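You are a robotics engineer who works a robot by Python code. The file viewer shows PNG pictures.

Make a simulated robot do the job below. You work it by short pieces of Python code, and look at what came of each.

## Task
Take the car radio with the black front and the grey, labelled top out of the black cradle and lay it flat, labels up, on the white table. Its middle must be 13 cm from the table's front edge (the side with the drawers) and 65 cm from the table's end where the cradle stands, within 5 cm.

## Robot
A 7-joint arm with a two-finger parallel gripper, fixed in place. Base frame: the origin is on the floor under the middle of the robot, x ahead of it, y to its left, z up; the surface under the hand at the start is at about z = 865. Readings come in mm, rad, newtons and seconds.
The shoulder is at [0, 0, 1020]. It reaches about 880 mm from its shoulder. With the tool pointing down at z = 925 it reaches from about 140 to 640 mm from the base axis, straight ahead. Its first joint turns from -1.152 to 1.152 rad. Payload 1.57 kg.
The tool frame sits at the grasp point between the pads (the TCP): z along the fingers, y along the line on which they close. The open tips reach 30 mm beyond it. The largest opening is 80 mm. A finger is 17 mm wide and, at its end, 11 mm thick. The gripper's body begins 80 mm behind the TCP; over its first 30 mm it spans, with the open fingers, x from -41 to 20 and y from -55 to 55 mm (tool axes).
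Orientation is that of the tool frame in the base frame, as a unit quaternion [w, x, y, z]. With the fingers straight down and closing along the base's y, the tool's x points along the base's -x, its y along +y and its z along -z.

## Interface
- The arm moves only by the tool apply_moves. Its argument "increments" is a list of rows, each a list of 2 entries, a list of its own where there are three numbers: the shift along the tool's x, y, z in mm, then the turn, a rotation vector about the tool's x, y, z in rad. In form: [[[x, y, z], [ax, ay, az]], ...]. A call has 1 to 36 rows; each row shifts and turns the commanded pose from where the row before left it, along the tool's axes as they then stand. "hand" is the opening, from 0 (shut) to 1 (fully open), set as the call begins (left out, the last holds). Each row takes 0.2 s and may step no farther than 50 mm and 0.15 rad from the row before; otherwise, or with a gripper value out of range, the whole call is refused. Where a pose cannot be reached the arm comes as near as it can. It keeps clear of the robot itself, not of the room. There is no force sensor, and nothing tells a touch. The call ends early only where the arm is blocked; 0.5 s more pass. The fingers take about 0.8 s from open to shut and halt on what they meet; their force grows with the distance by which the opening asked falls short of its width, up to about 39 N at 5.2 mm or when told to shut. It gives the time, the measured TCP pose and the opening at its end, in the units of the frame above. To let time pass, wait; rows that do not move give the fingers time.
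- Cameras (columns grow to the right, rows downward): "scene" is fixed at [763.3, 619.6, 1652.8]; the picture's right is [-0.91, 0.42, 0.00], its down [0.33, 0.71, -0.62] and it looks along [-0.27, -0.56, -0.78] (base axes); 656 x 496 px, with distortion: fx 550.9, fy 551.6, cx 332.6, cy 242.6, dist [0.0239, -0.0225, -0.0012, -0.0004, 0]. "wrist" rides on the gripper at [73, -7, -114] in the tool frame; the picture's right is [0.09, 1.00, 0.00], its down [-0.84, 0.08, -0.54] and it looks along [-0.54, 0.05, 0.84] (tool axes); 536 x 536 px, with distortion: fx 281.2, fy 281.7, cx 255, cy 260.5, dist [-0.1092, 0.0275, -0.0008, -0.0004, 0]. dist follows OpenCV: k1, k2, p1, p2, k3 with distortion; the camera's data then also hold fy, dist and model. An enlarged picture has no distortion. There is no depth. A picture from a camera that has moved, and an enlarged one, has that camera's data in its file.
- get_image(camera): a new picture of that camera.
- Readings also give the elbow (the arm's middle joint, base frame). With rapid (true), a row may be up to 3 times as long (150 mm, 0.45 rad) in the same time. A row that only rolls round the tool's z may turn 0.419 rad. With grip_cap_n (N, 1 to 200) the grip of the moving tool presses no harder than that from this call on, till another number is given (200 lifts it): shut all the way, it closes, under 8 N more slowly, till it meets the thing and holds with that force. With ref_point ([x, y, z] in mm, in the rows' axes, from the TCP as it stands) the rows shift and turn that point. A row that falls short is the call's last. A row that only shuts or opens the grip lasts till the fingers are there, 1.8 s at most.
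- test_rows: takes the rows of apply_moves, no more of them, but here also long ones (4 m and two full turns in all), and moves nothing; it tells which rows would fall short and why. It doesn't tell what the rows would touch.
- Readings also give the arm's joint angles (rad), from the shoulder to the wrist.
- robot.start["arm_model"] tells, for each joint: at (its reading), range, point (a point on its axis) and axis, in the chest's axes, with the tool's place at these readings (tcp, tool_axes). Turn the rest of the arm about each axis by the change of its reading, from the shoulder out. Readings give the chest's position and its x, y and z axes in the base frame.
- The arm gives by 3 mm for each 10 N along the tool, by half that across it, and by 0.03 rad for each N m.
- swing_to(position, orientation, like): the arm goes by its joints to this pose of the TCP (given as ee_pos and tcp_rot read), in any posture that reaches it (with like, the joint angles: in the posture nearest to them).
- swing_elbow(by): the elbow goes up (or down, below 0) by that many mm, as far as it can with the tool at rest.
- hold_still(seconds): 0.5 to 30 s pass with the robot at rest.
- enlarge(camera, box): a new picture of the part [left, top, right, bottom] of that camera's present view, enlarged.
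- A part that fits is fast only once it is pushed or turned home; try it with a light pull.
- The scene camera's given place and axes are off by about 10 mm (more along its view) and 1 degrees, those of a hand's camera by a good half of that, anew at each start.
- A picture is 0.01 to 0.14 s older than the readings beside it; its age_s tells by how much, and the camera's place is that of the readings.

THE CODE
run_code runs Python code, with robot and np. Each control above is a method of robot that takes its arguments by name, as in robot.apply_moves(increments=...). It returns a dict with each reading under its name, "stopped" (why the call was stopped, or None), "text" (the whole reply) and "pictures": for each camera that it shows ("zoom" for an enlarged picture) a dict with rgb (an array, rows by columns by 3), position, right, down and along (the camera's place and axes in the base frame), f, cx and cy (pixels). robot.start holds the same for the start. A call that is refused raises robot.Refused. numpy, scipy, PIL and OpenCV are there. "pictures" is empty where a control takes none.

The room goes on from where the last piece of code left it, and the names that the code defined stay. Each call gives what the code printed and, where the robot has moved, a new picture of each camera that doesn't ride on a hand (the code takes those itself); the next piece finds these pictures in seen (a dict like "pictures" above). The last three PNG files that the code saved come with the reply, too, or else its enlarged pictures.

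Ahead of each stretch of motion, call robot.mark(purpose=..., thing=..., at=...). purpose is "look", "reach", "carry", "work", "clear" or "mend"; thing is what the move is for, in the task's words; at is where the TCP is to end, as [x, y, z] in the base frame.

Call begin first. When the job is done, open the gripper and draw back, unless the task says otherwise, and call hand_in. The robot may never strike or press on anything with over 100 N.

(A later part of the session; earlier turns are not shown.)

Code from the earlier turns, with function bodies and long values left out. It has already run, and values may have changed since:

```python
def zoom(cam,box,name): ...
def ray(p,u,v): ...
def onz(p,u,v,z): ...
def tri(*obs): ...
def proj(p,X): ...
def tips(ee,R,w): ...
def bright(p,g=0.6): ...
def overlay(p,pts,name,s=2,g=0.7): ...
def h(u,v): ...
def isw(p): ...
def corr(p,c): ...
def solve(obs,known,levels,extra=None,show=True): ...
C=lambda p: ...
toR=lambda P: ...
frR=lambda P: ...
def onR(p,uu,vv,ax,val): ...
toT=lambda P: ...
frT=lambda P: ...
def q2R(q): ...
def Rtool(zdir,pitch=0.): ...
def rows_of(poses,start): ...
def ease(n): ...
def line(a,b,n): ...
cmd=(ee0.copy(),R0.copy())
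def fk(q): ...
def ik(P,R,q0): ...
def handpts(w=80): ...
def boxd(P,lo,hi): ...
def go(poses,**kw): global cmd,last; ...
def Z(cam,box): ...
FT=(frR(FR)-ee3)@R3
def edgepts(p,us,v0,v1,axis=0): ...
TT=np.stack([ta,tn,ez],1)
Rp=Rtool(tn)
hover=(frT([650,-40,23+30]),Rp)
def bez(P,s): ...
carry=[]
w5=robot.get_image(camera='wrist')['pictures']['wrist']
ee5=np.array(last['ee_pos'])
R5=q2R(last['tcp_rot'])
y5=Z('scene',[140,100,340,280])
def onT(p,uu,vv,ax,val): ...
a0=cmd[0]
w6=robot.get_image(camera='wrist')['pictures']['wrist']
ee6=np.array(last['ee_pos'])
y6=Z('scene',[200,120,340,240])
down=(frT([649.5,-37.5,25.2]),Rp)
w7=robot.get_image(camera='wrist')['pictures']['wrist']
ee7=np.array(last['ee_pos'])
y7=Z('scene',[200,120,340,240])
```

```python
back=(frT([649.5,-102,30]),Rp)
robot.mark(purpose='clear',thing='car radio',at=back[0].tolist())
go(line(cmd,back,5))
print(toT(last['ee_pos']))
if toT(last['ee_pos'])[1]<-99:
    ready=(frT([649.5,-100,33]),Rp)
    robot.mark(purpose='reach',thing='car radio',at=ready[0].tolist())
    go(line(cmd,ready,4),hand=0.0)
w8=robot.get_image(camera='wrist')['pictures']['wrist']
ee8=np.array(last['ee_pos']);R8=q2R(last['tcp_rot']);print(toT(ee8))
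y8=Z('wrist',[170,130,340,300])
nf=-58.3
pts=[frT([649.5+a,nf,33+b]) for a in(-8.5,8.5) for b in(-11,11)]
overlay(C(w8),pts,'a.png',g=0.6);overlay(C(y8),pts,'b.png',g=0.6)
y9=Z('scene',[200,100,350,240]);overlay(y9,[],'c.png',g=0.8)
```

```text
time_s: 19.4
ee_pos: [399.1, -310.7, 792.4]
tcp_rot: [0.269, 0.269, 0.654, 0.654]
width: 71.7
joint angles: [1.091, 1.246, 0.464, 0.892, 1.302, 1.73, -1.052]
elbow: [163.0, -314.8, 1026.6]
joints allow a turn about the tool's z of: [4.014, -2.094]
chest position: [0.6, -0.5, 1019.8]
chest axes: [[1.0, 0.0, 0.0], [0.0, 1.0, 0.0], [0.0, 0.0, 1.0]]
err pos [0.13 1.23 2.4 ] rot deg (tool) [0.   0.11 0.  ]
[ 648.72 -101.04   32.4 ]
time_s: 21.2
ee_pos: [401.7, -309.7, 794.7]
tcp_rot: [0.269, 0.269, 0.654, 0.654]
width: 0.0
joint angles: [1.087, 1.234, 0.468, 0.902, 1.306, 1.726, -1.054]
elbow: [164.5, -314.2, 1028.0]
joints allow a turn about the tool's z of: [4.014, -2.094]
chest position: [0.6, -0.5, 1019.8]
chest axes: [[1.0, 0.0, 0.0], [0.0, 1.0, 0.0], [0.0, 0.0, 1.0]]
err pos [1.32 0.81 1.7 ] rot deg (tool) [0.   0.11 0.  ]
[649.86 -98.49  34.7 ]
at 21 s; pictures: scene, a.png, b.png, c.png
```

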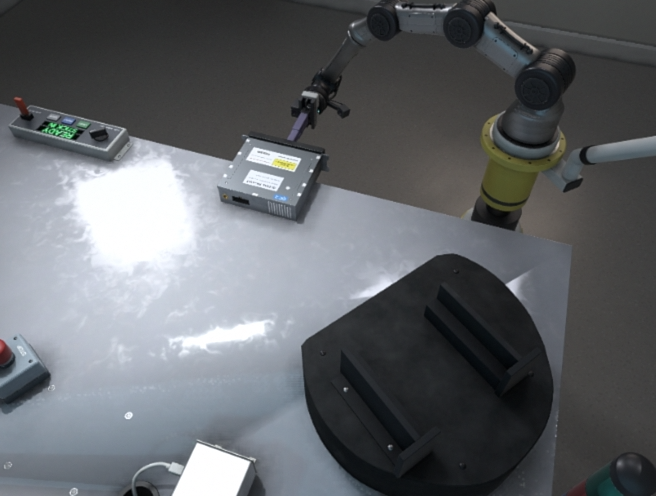

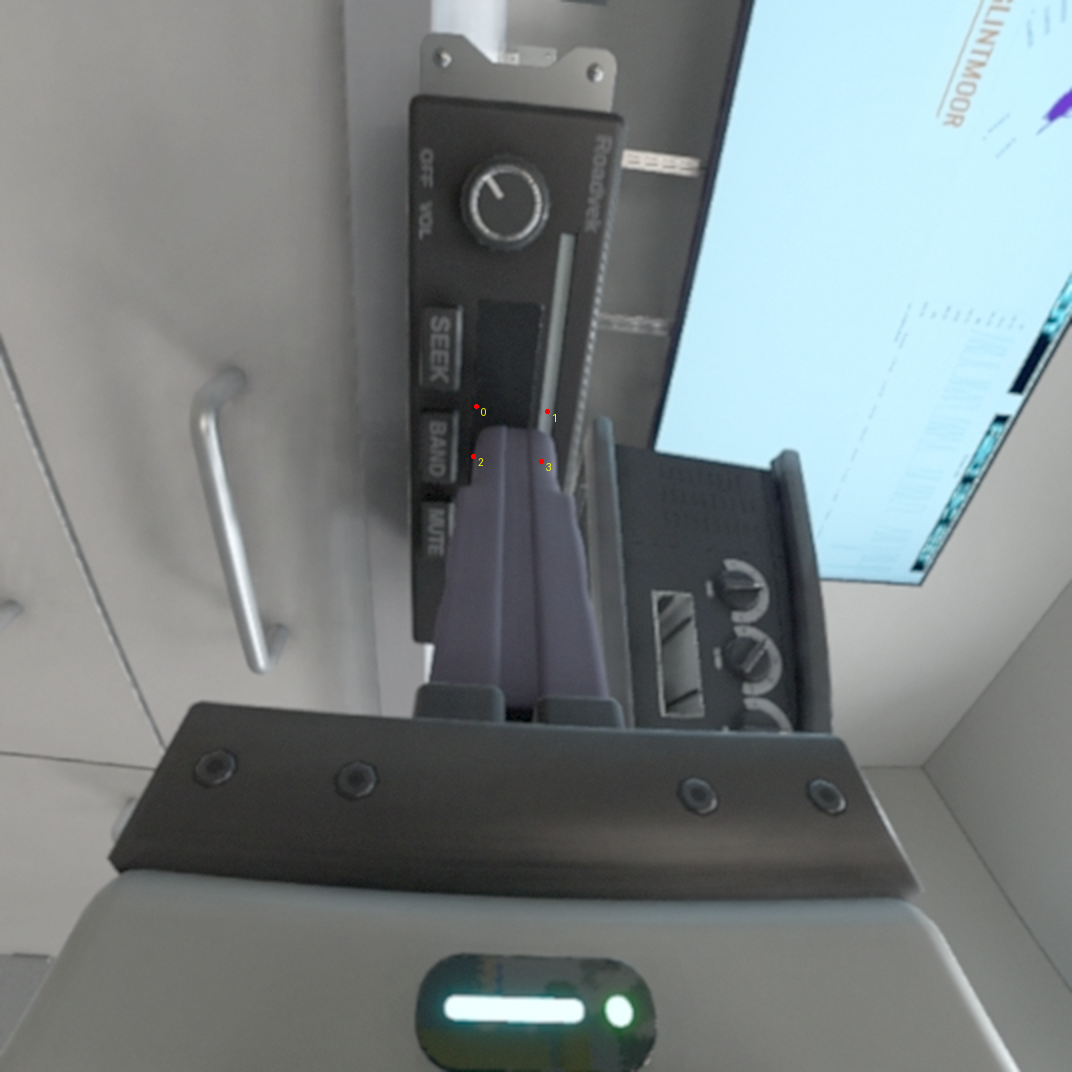

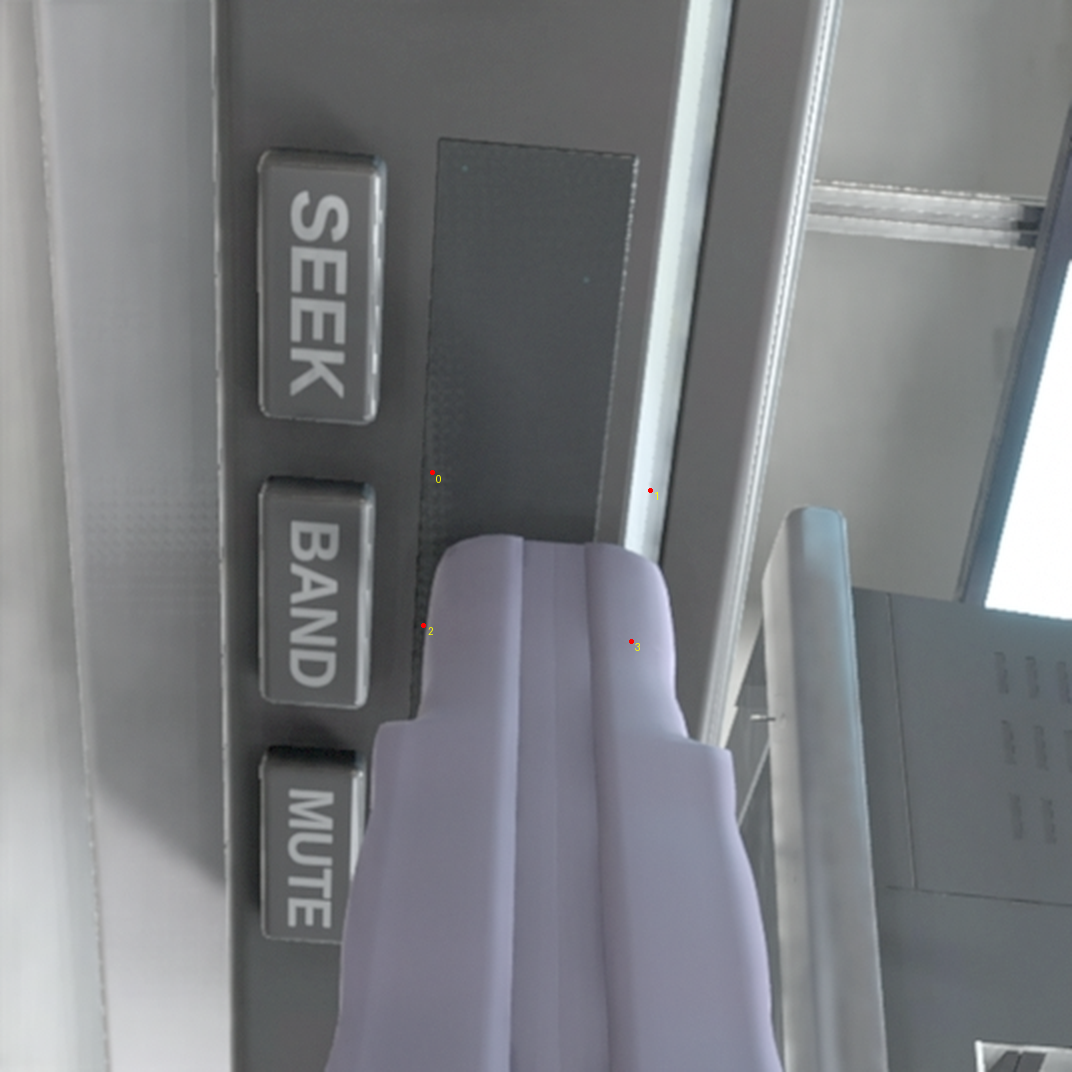

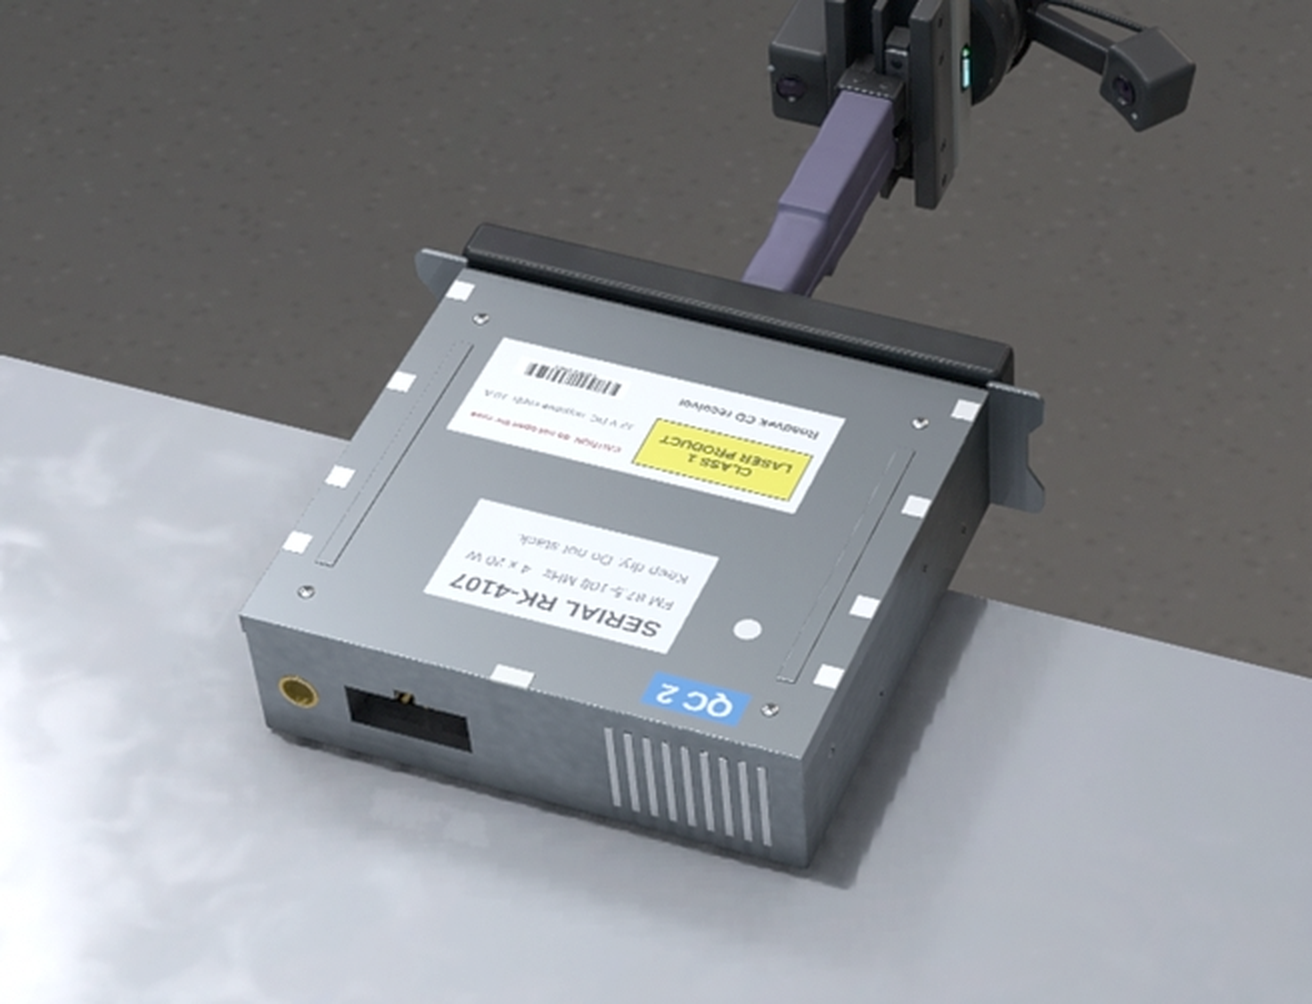

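```python
tp=onT(y7,*h(868,718),2,50); bt=onT(y7,*h(875,843),1,tp[1]); print('back corner',tp,bt)
tp=onT(y7,*h(213,550),2,50); bt=onT(y7,*h(245,682),1,tp[1]); print('back corner',tp,bt)
p1=(frT([649.5,-38,32.5]),Rp)
robot.mark(purpose='work',thing='car radio',at=frT([649.5,9,32.5]).tolist())
a0=cmd[0];go([(a0+(p1[0]-a0)*s,Rp) for s in (0.08,0.18,0.3,0.45,0.61,0.77,0.91,1.0)])
print(toT(last['ee_pos']))
w9=robot.get_image(camera='wrist')['pictures']['wrist'];overlay(w9,[],'a.png',g=0.6)
y10=Z('scene',[190,110,340,250]);overlay(y10,[],'c.png',g=0.8)
```

```text
back corner [561.79 124.92  50.  ] [562.21 124.92   2.64]
back corner [739.62 125.53  50.  ] [738.84 125.53   0.99]
time_s: 23.3
ee_pos: [443.5, -266.4, 793.9]
tcp_rot: [0.271, 0.269, 0.654, 0.654]
width: 0.0
joint angles: [0.974, 1.19, 0.508, 0.955, 1.401, 1.662, -1.093]
elbow: [194.9, -292.9, 1036.0]
joints allow a turn about the tool's z of: [4.014, -2.094]
chest position: [0.5, -0.5, 1019.8]
chest axes: [[1.0, 0.0, 0.0001], [0.0, 1.0, 0.0], [-0.0001, 0.0, 1.0]]
err pos [-0.59  0.14  1.4 ] rot deg (tool) [-0.06 -0.04 -0.15]
[648.99 -38.32  33.9 ]
at 23 s; pictures: scene, a.png, c.png
```

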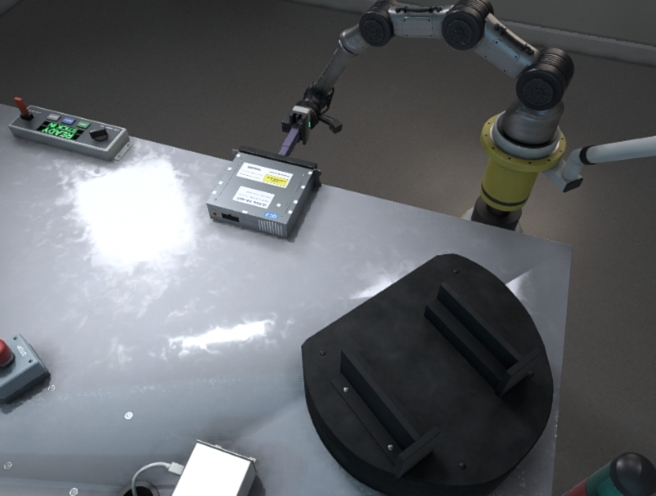

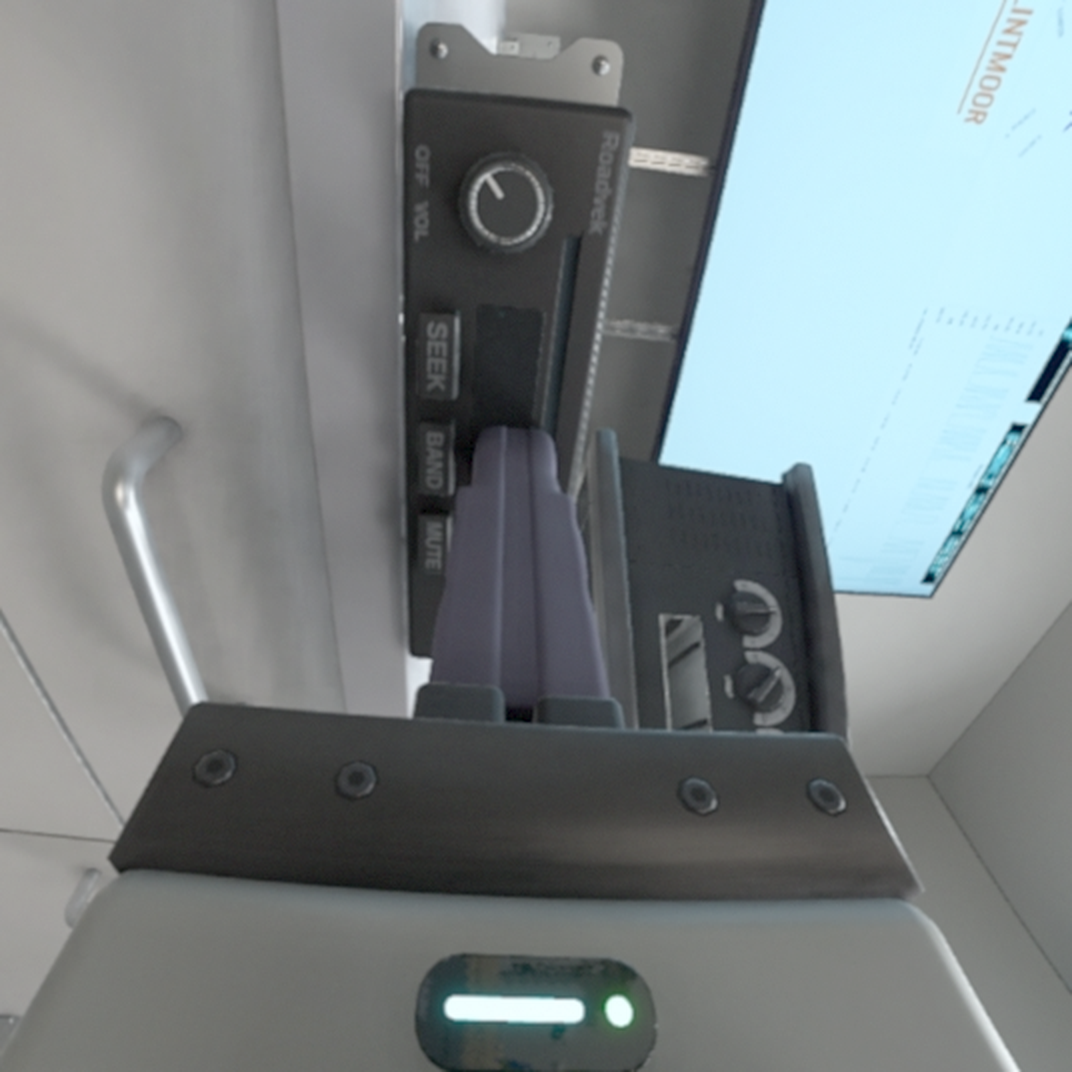

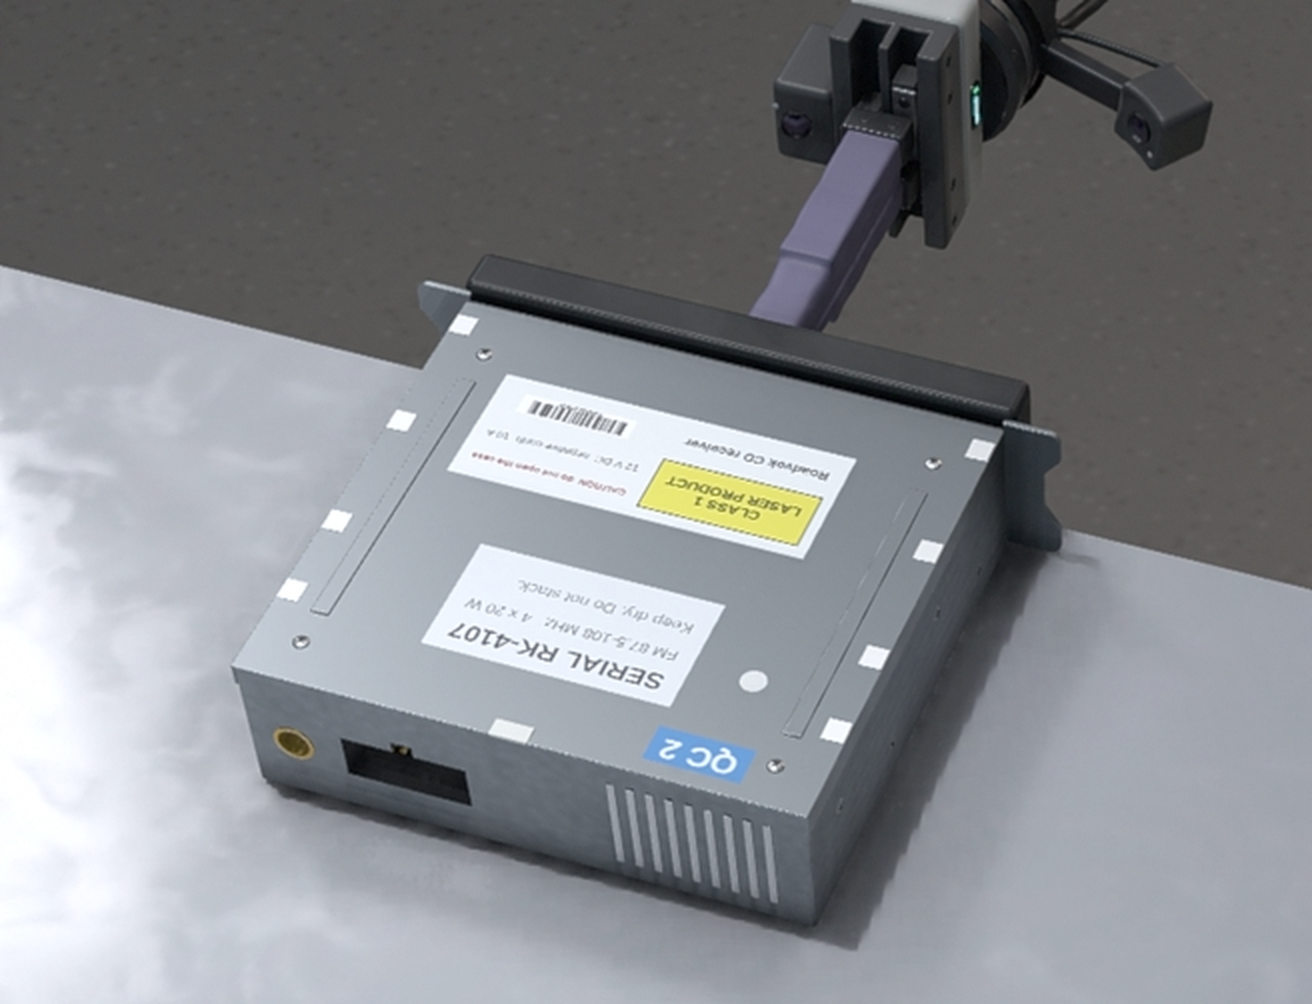

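```python
print('before',onT(y10,*h(808,817),2,50),onT(y10,*h(232,665),2,50))
p2=(frT([649.5,9,32.5]),Rp)
robot.mark(purpose='work',thing='car radio',at=p2[0].tolist())
go(line(cmd,p2,6))
print(toT(last['ee_pos']))
w10=robot.get_image(camera='wrist')['pictures']['wrist'];overlay(w10,[],'a.png',g=0.6)
y11=Z('scene',[180,125,330,265])
exp=[frT([650+a,130+b,50]) for a,b in((-89,91),(89,91),(-89,-72),(89,-72),(0,0))]
overlay(C(y11),exp,'c.png',g=0.8)
```

```text
before [561.49 176.59  50.  ] [739.62 177.25  50.  ]
time_s: 24.9
ee_pos: [477.4, -233.8, 792.9]
tcp_rot: [0.271, 0.269, 0.654, 0.654]
width: 0.0
joint angles: [0.883, 1.173, 0.527, 0.977, 1.48, 1.618, -1.108]
elbow: [222.7, -273.7, 1038.7]
joints allow a turn about the tool's z of: [4.189, -1.92]
chest position: [0.5, -0.5, 1019.8]
chest axes: [[1.0, 0.0, 0.0001], [0.0, 1.0, 0.0], [-0.0001, 0.0, 1.0]]
err pos [ 0.18 -0.6   0.4 ] rot deg (tool) [-0.06 -0.04 -0.15]
[650.06   8.7   32.9 ]
at 25 s; pictures: scene, a.png, c.png
```

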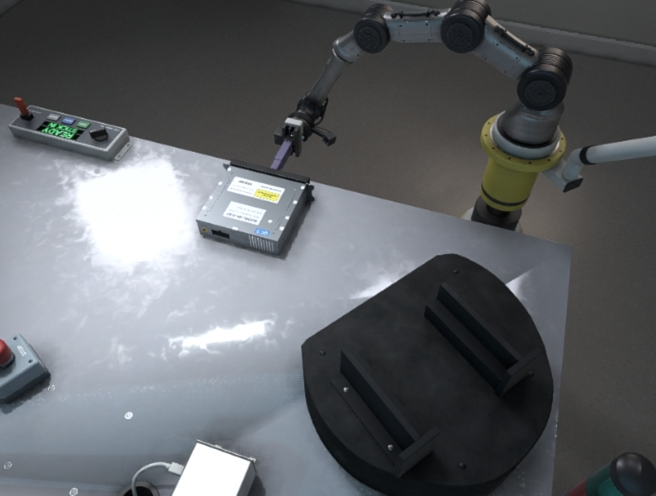

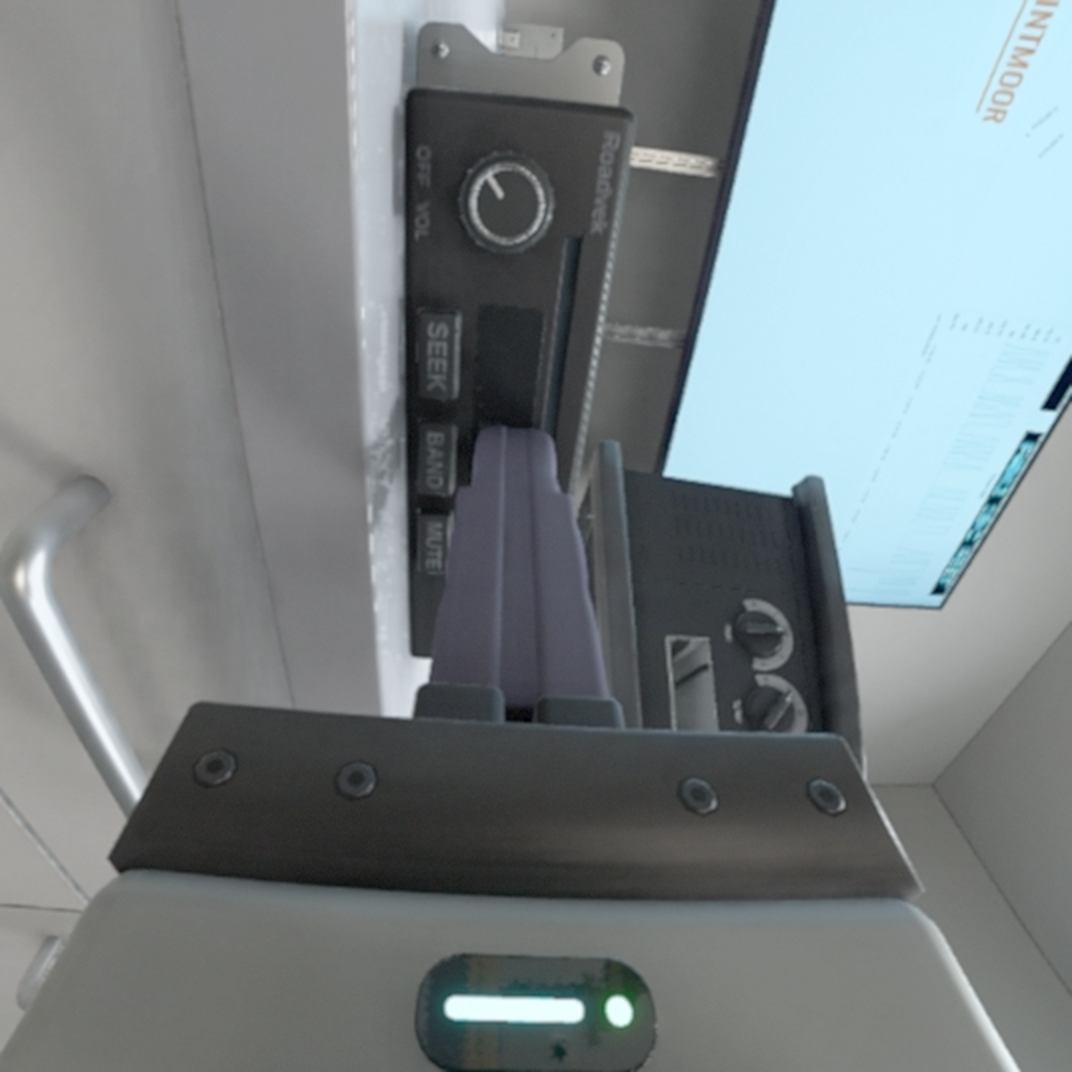

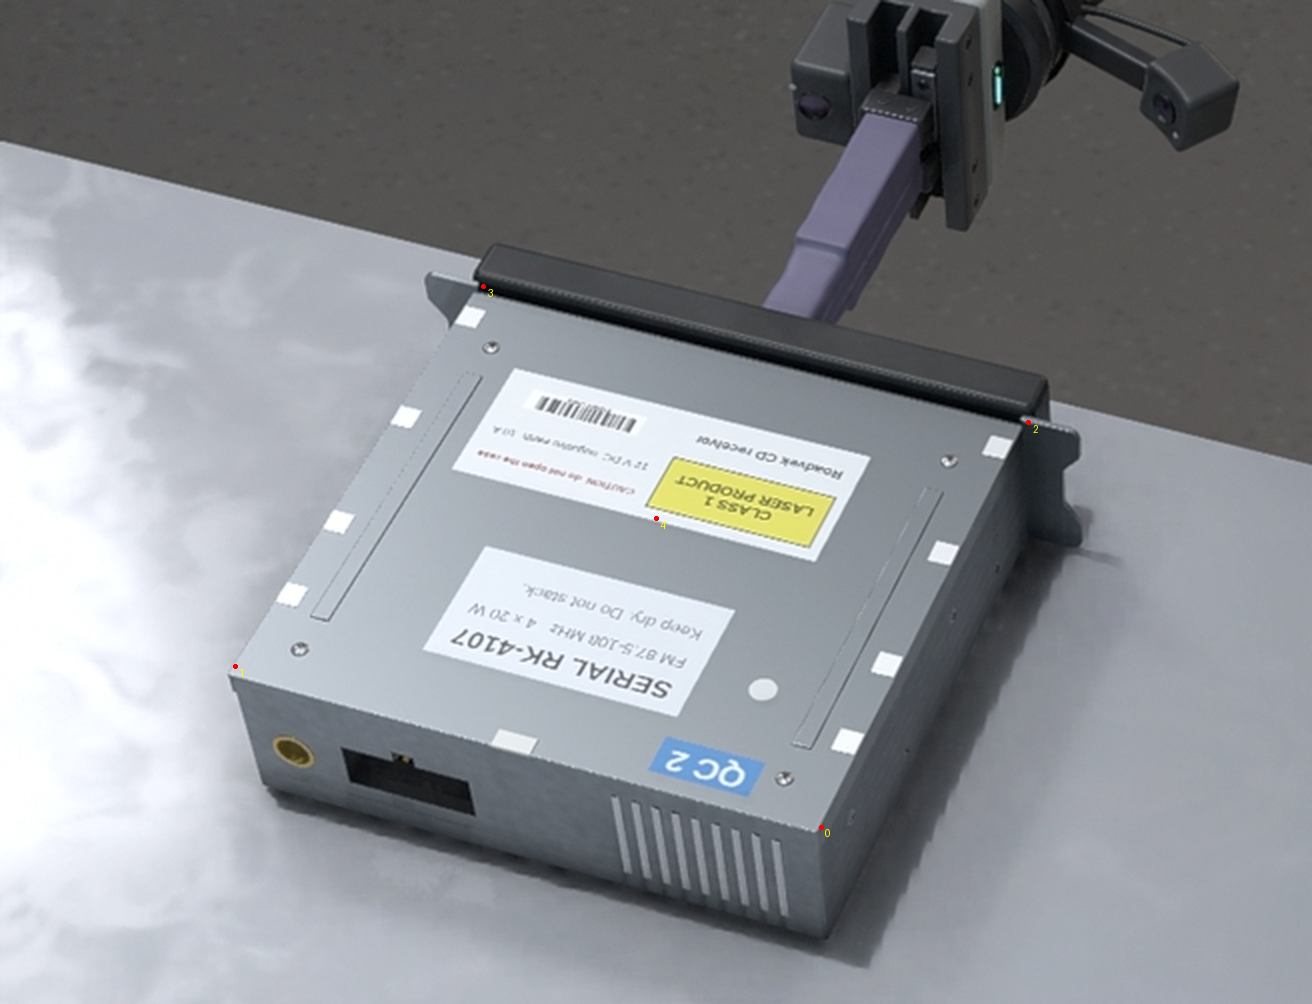

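```python
b1=(frT([649.5,-25,62]),Rp);b2=(frT([645,-70,150]),Rp)
robot.mark(purpose='clear',thing='car radio',at=b2[0].tolist())
go([(frT([649.5,0,33.5]),Rp),(frT([649.5,-13,43]),Rp),b1])
go(line(cmd,b2,5),hand=1.0)
y12=Z('scene',[180,125,330,265])
overlay(C(y12),exp,'c.png',g=0.8)
w11=robot.get_image(camera='wrist')['pictures']['wrist'];overlay(w11,[],'a.png',g=0.6)
A=onT(y12,*h(817,831),2,50);B=onT(y12,*h(228,675),2,50)
d=(B-A)/np.linalg.norm(B-A);print(A,B,'middle',(A+B)/2-91*np.array([-d[1],d[0],0]))
```

```text
time_s: 25.9
ee_pos: [453.0, -257.8, 821.9]
tcp_rot: [0.27, 0.269, 0.654, 0.653]
width: 0.0
joint angles: [0.946, 1.1, 0.529, 1.021, 1.426, 1.648, -1.084]
elbow: [202.8, -279.8, 1062.2]
joints allow a turn about the tool's z of: [4.014, -2.094]
chest position: [0.6, -0.5, 1019.8]
chest axes: [[1.0, 0.0, 0.0], [0.0, 1.0, 0.0], [0.0, 0.0, 1.0]]
err pos [-0.25 -0.49 -0.1 ] rot deg (tool) [ 0.04 -0.   -0.11]
time_s: 27.2
ee_pos: [417.9, -284.4, 909.4]
tcp_rot: [0.269, 0.271, 0.654, 0.653]
width: 80.1
joint angles: [1.035, 0.888, 0.525, 1.147, 1.358, 1.705, -1.004]
elbow: [166.2, -285.3, 1136.9]
joints allow a turn about the tool's z of: [4.014, -2.094]
chest position: [0.6, -0.5, 1019.8]
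chest axes: [[1.0, 0.0, 0.0], [0.0, 1.0, 0.0], [0.0, 0.0, 1.0]]
err pos [-0.44  1.66 -0.6 ] rot deg (tool) [ 0.14 -0.08  0.12]
[561.6 222.6  50. ] [739.47 224.49  50.  ] middle [651.5  132.55  50.  ]
at 27 s; pictures: scene, c.png, a.png
```

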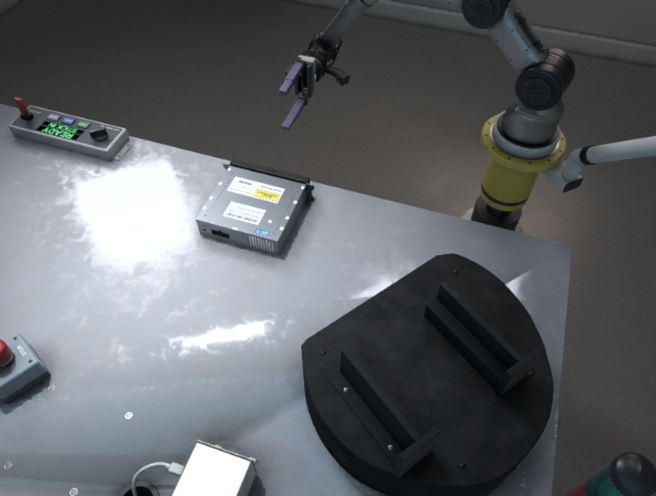

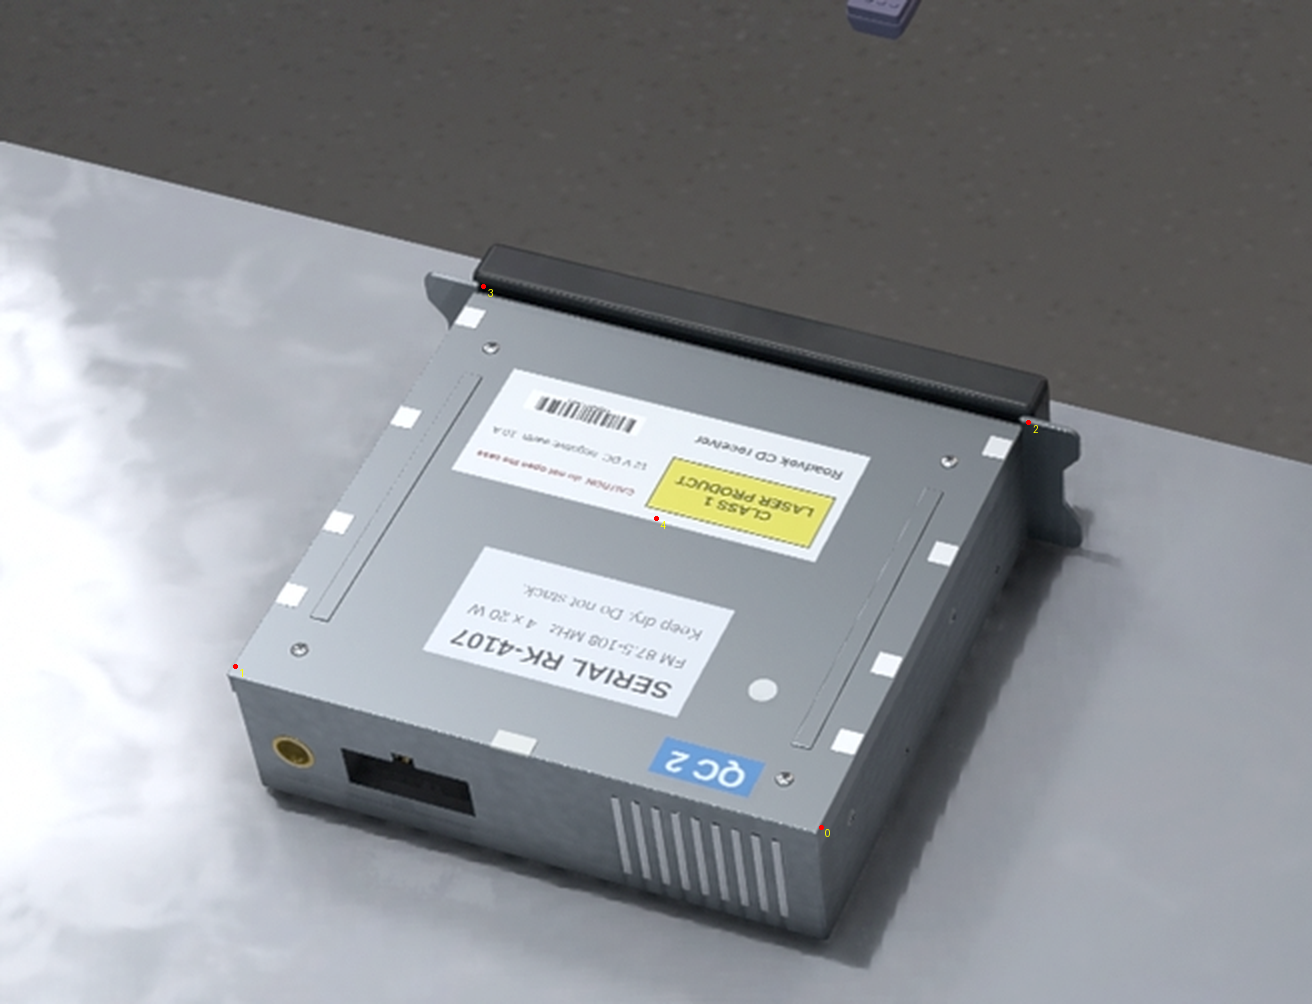

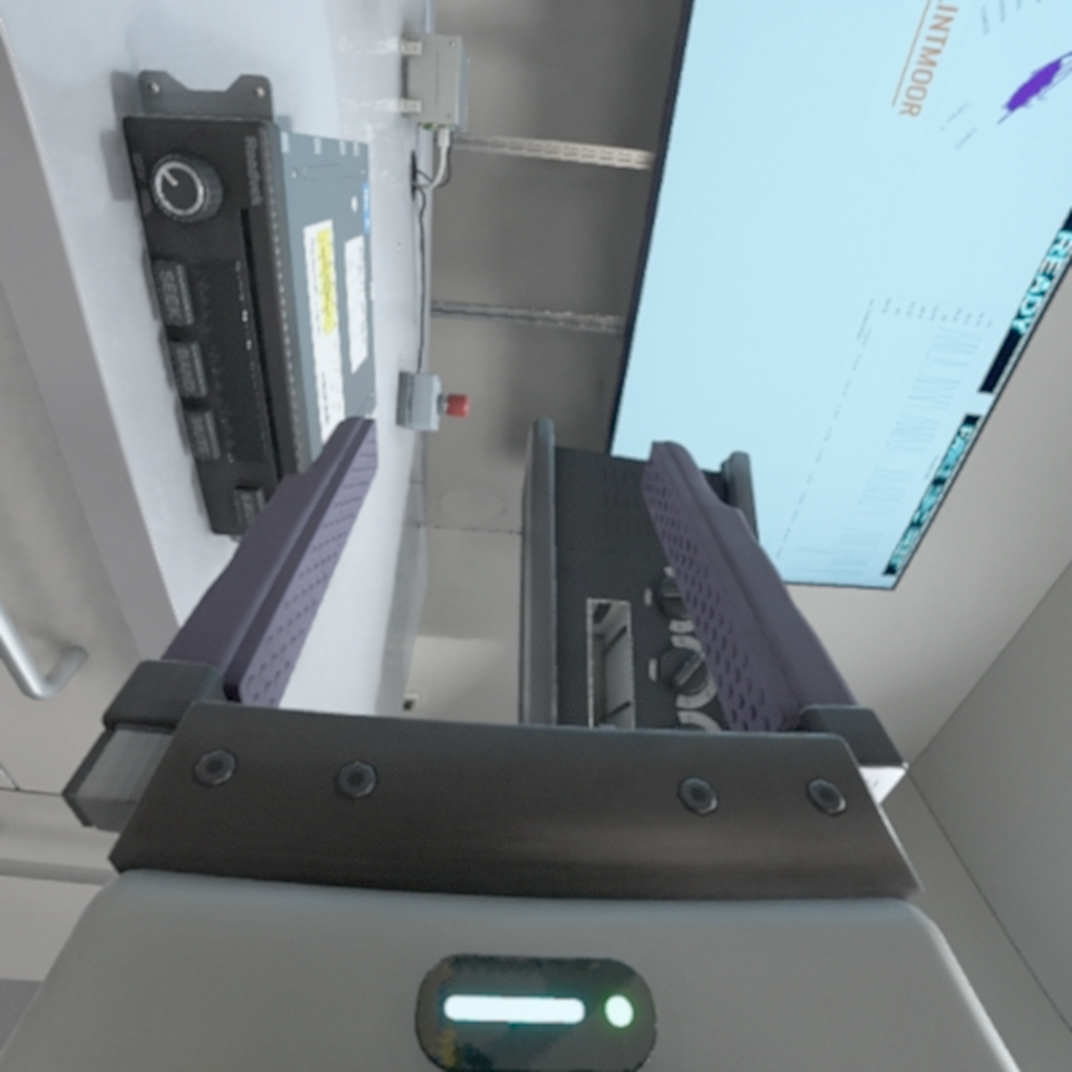

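Request:
hand_in()

```text
Handed in.
```

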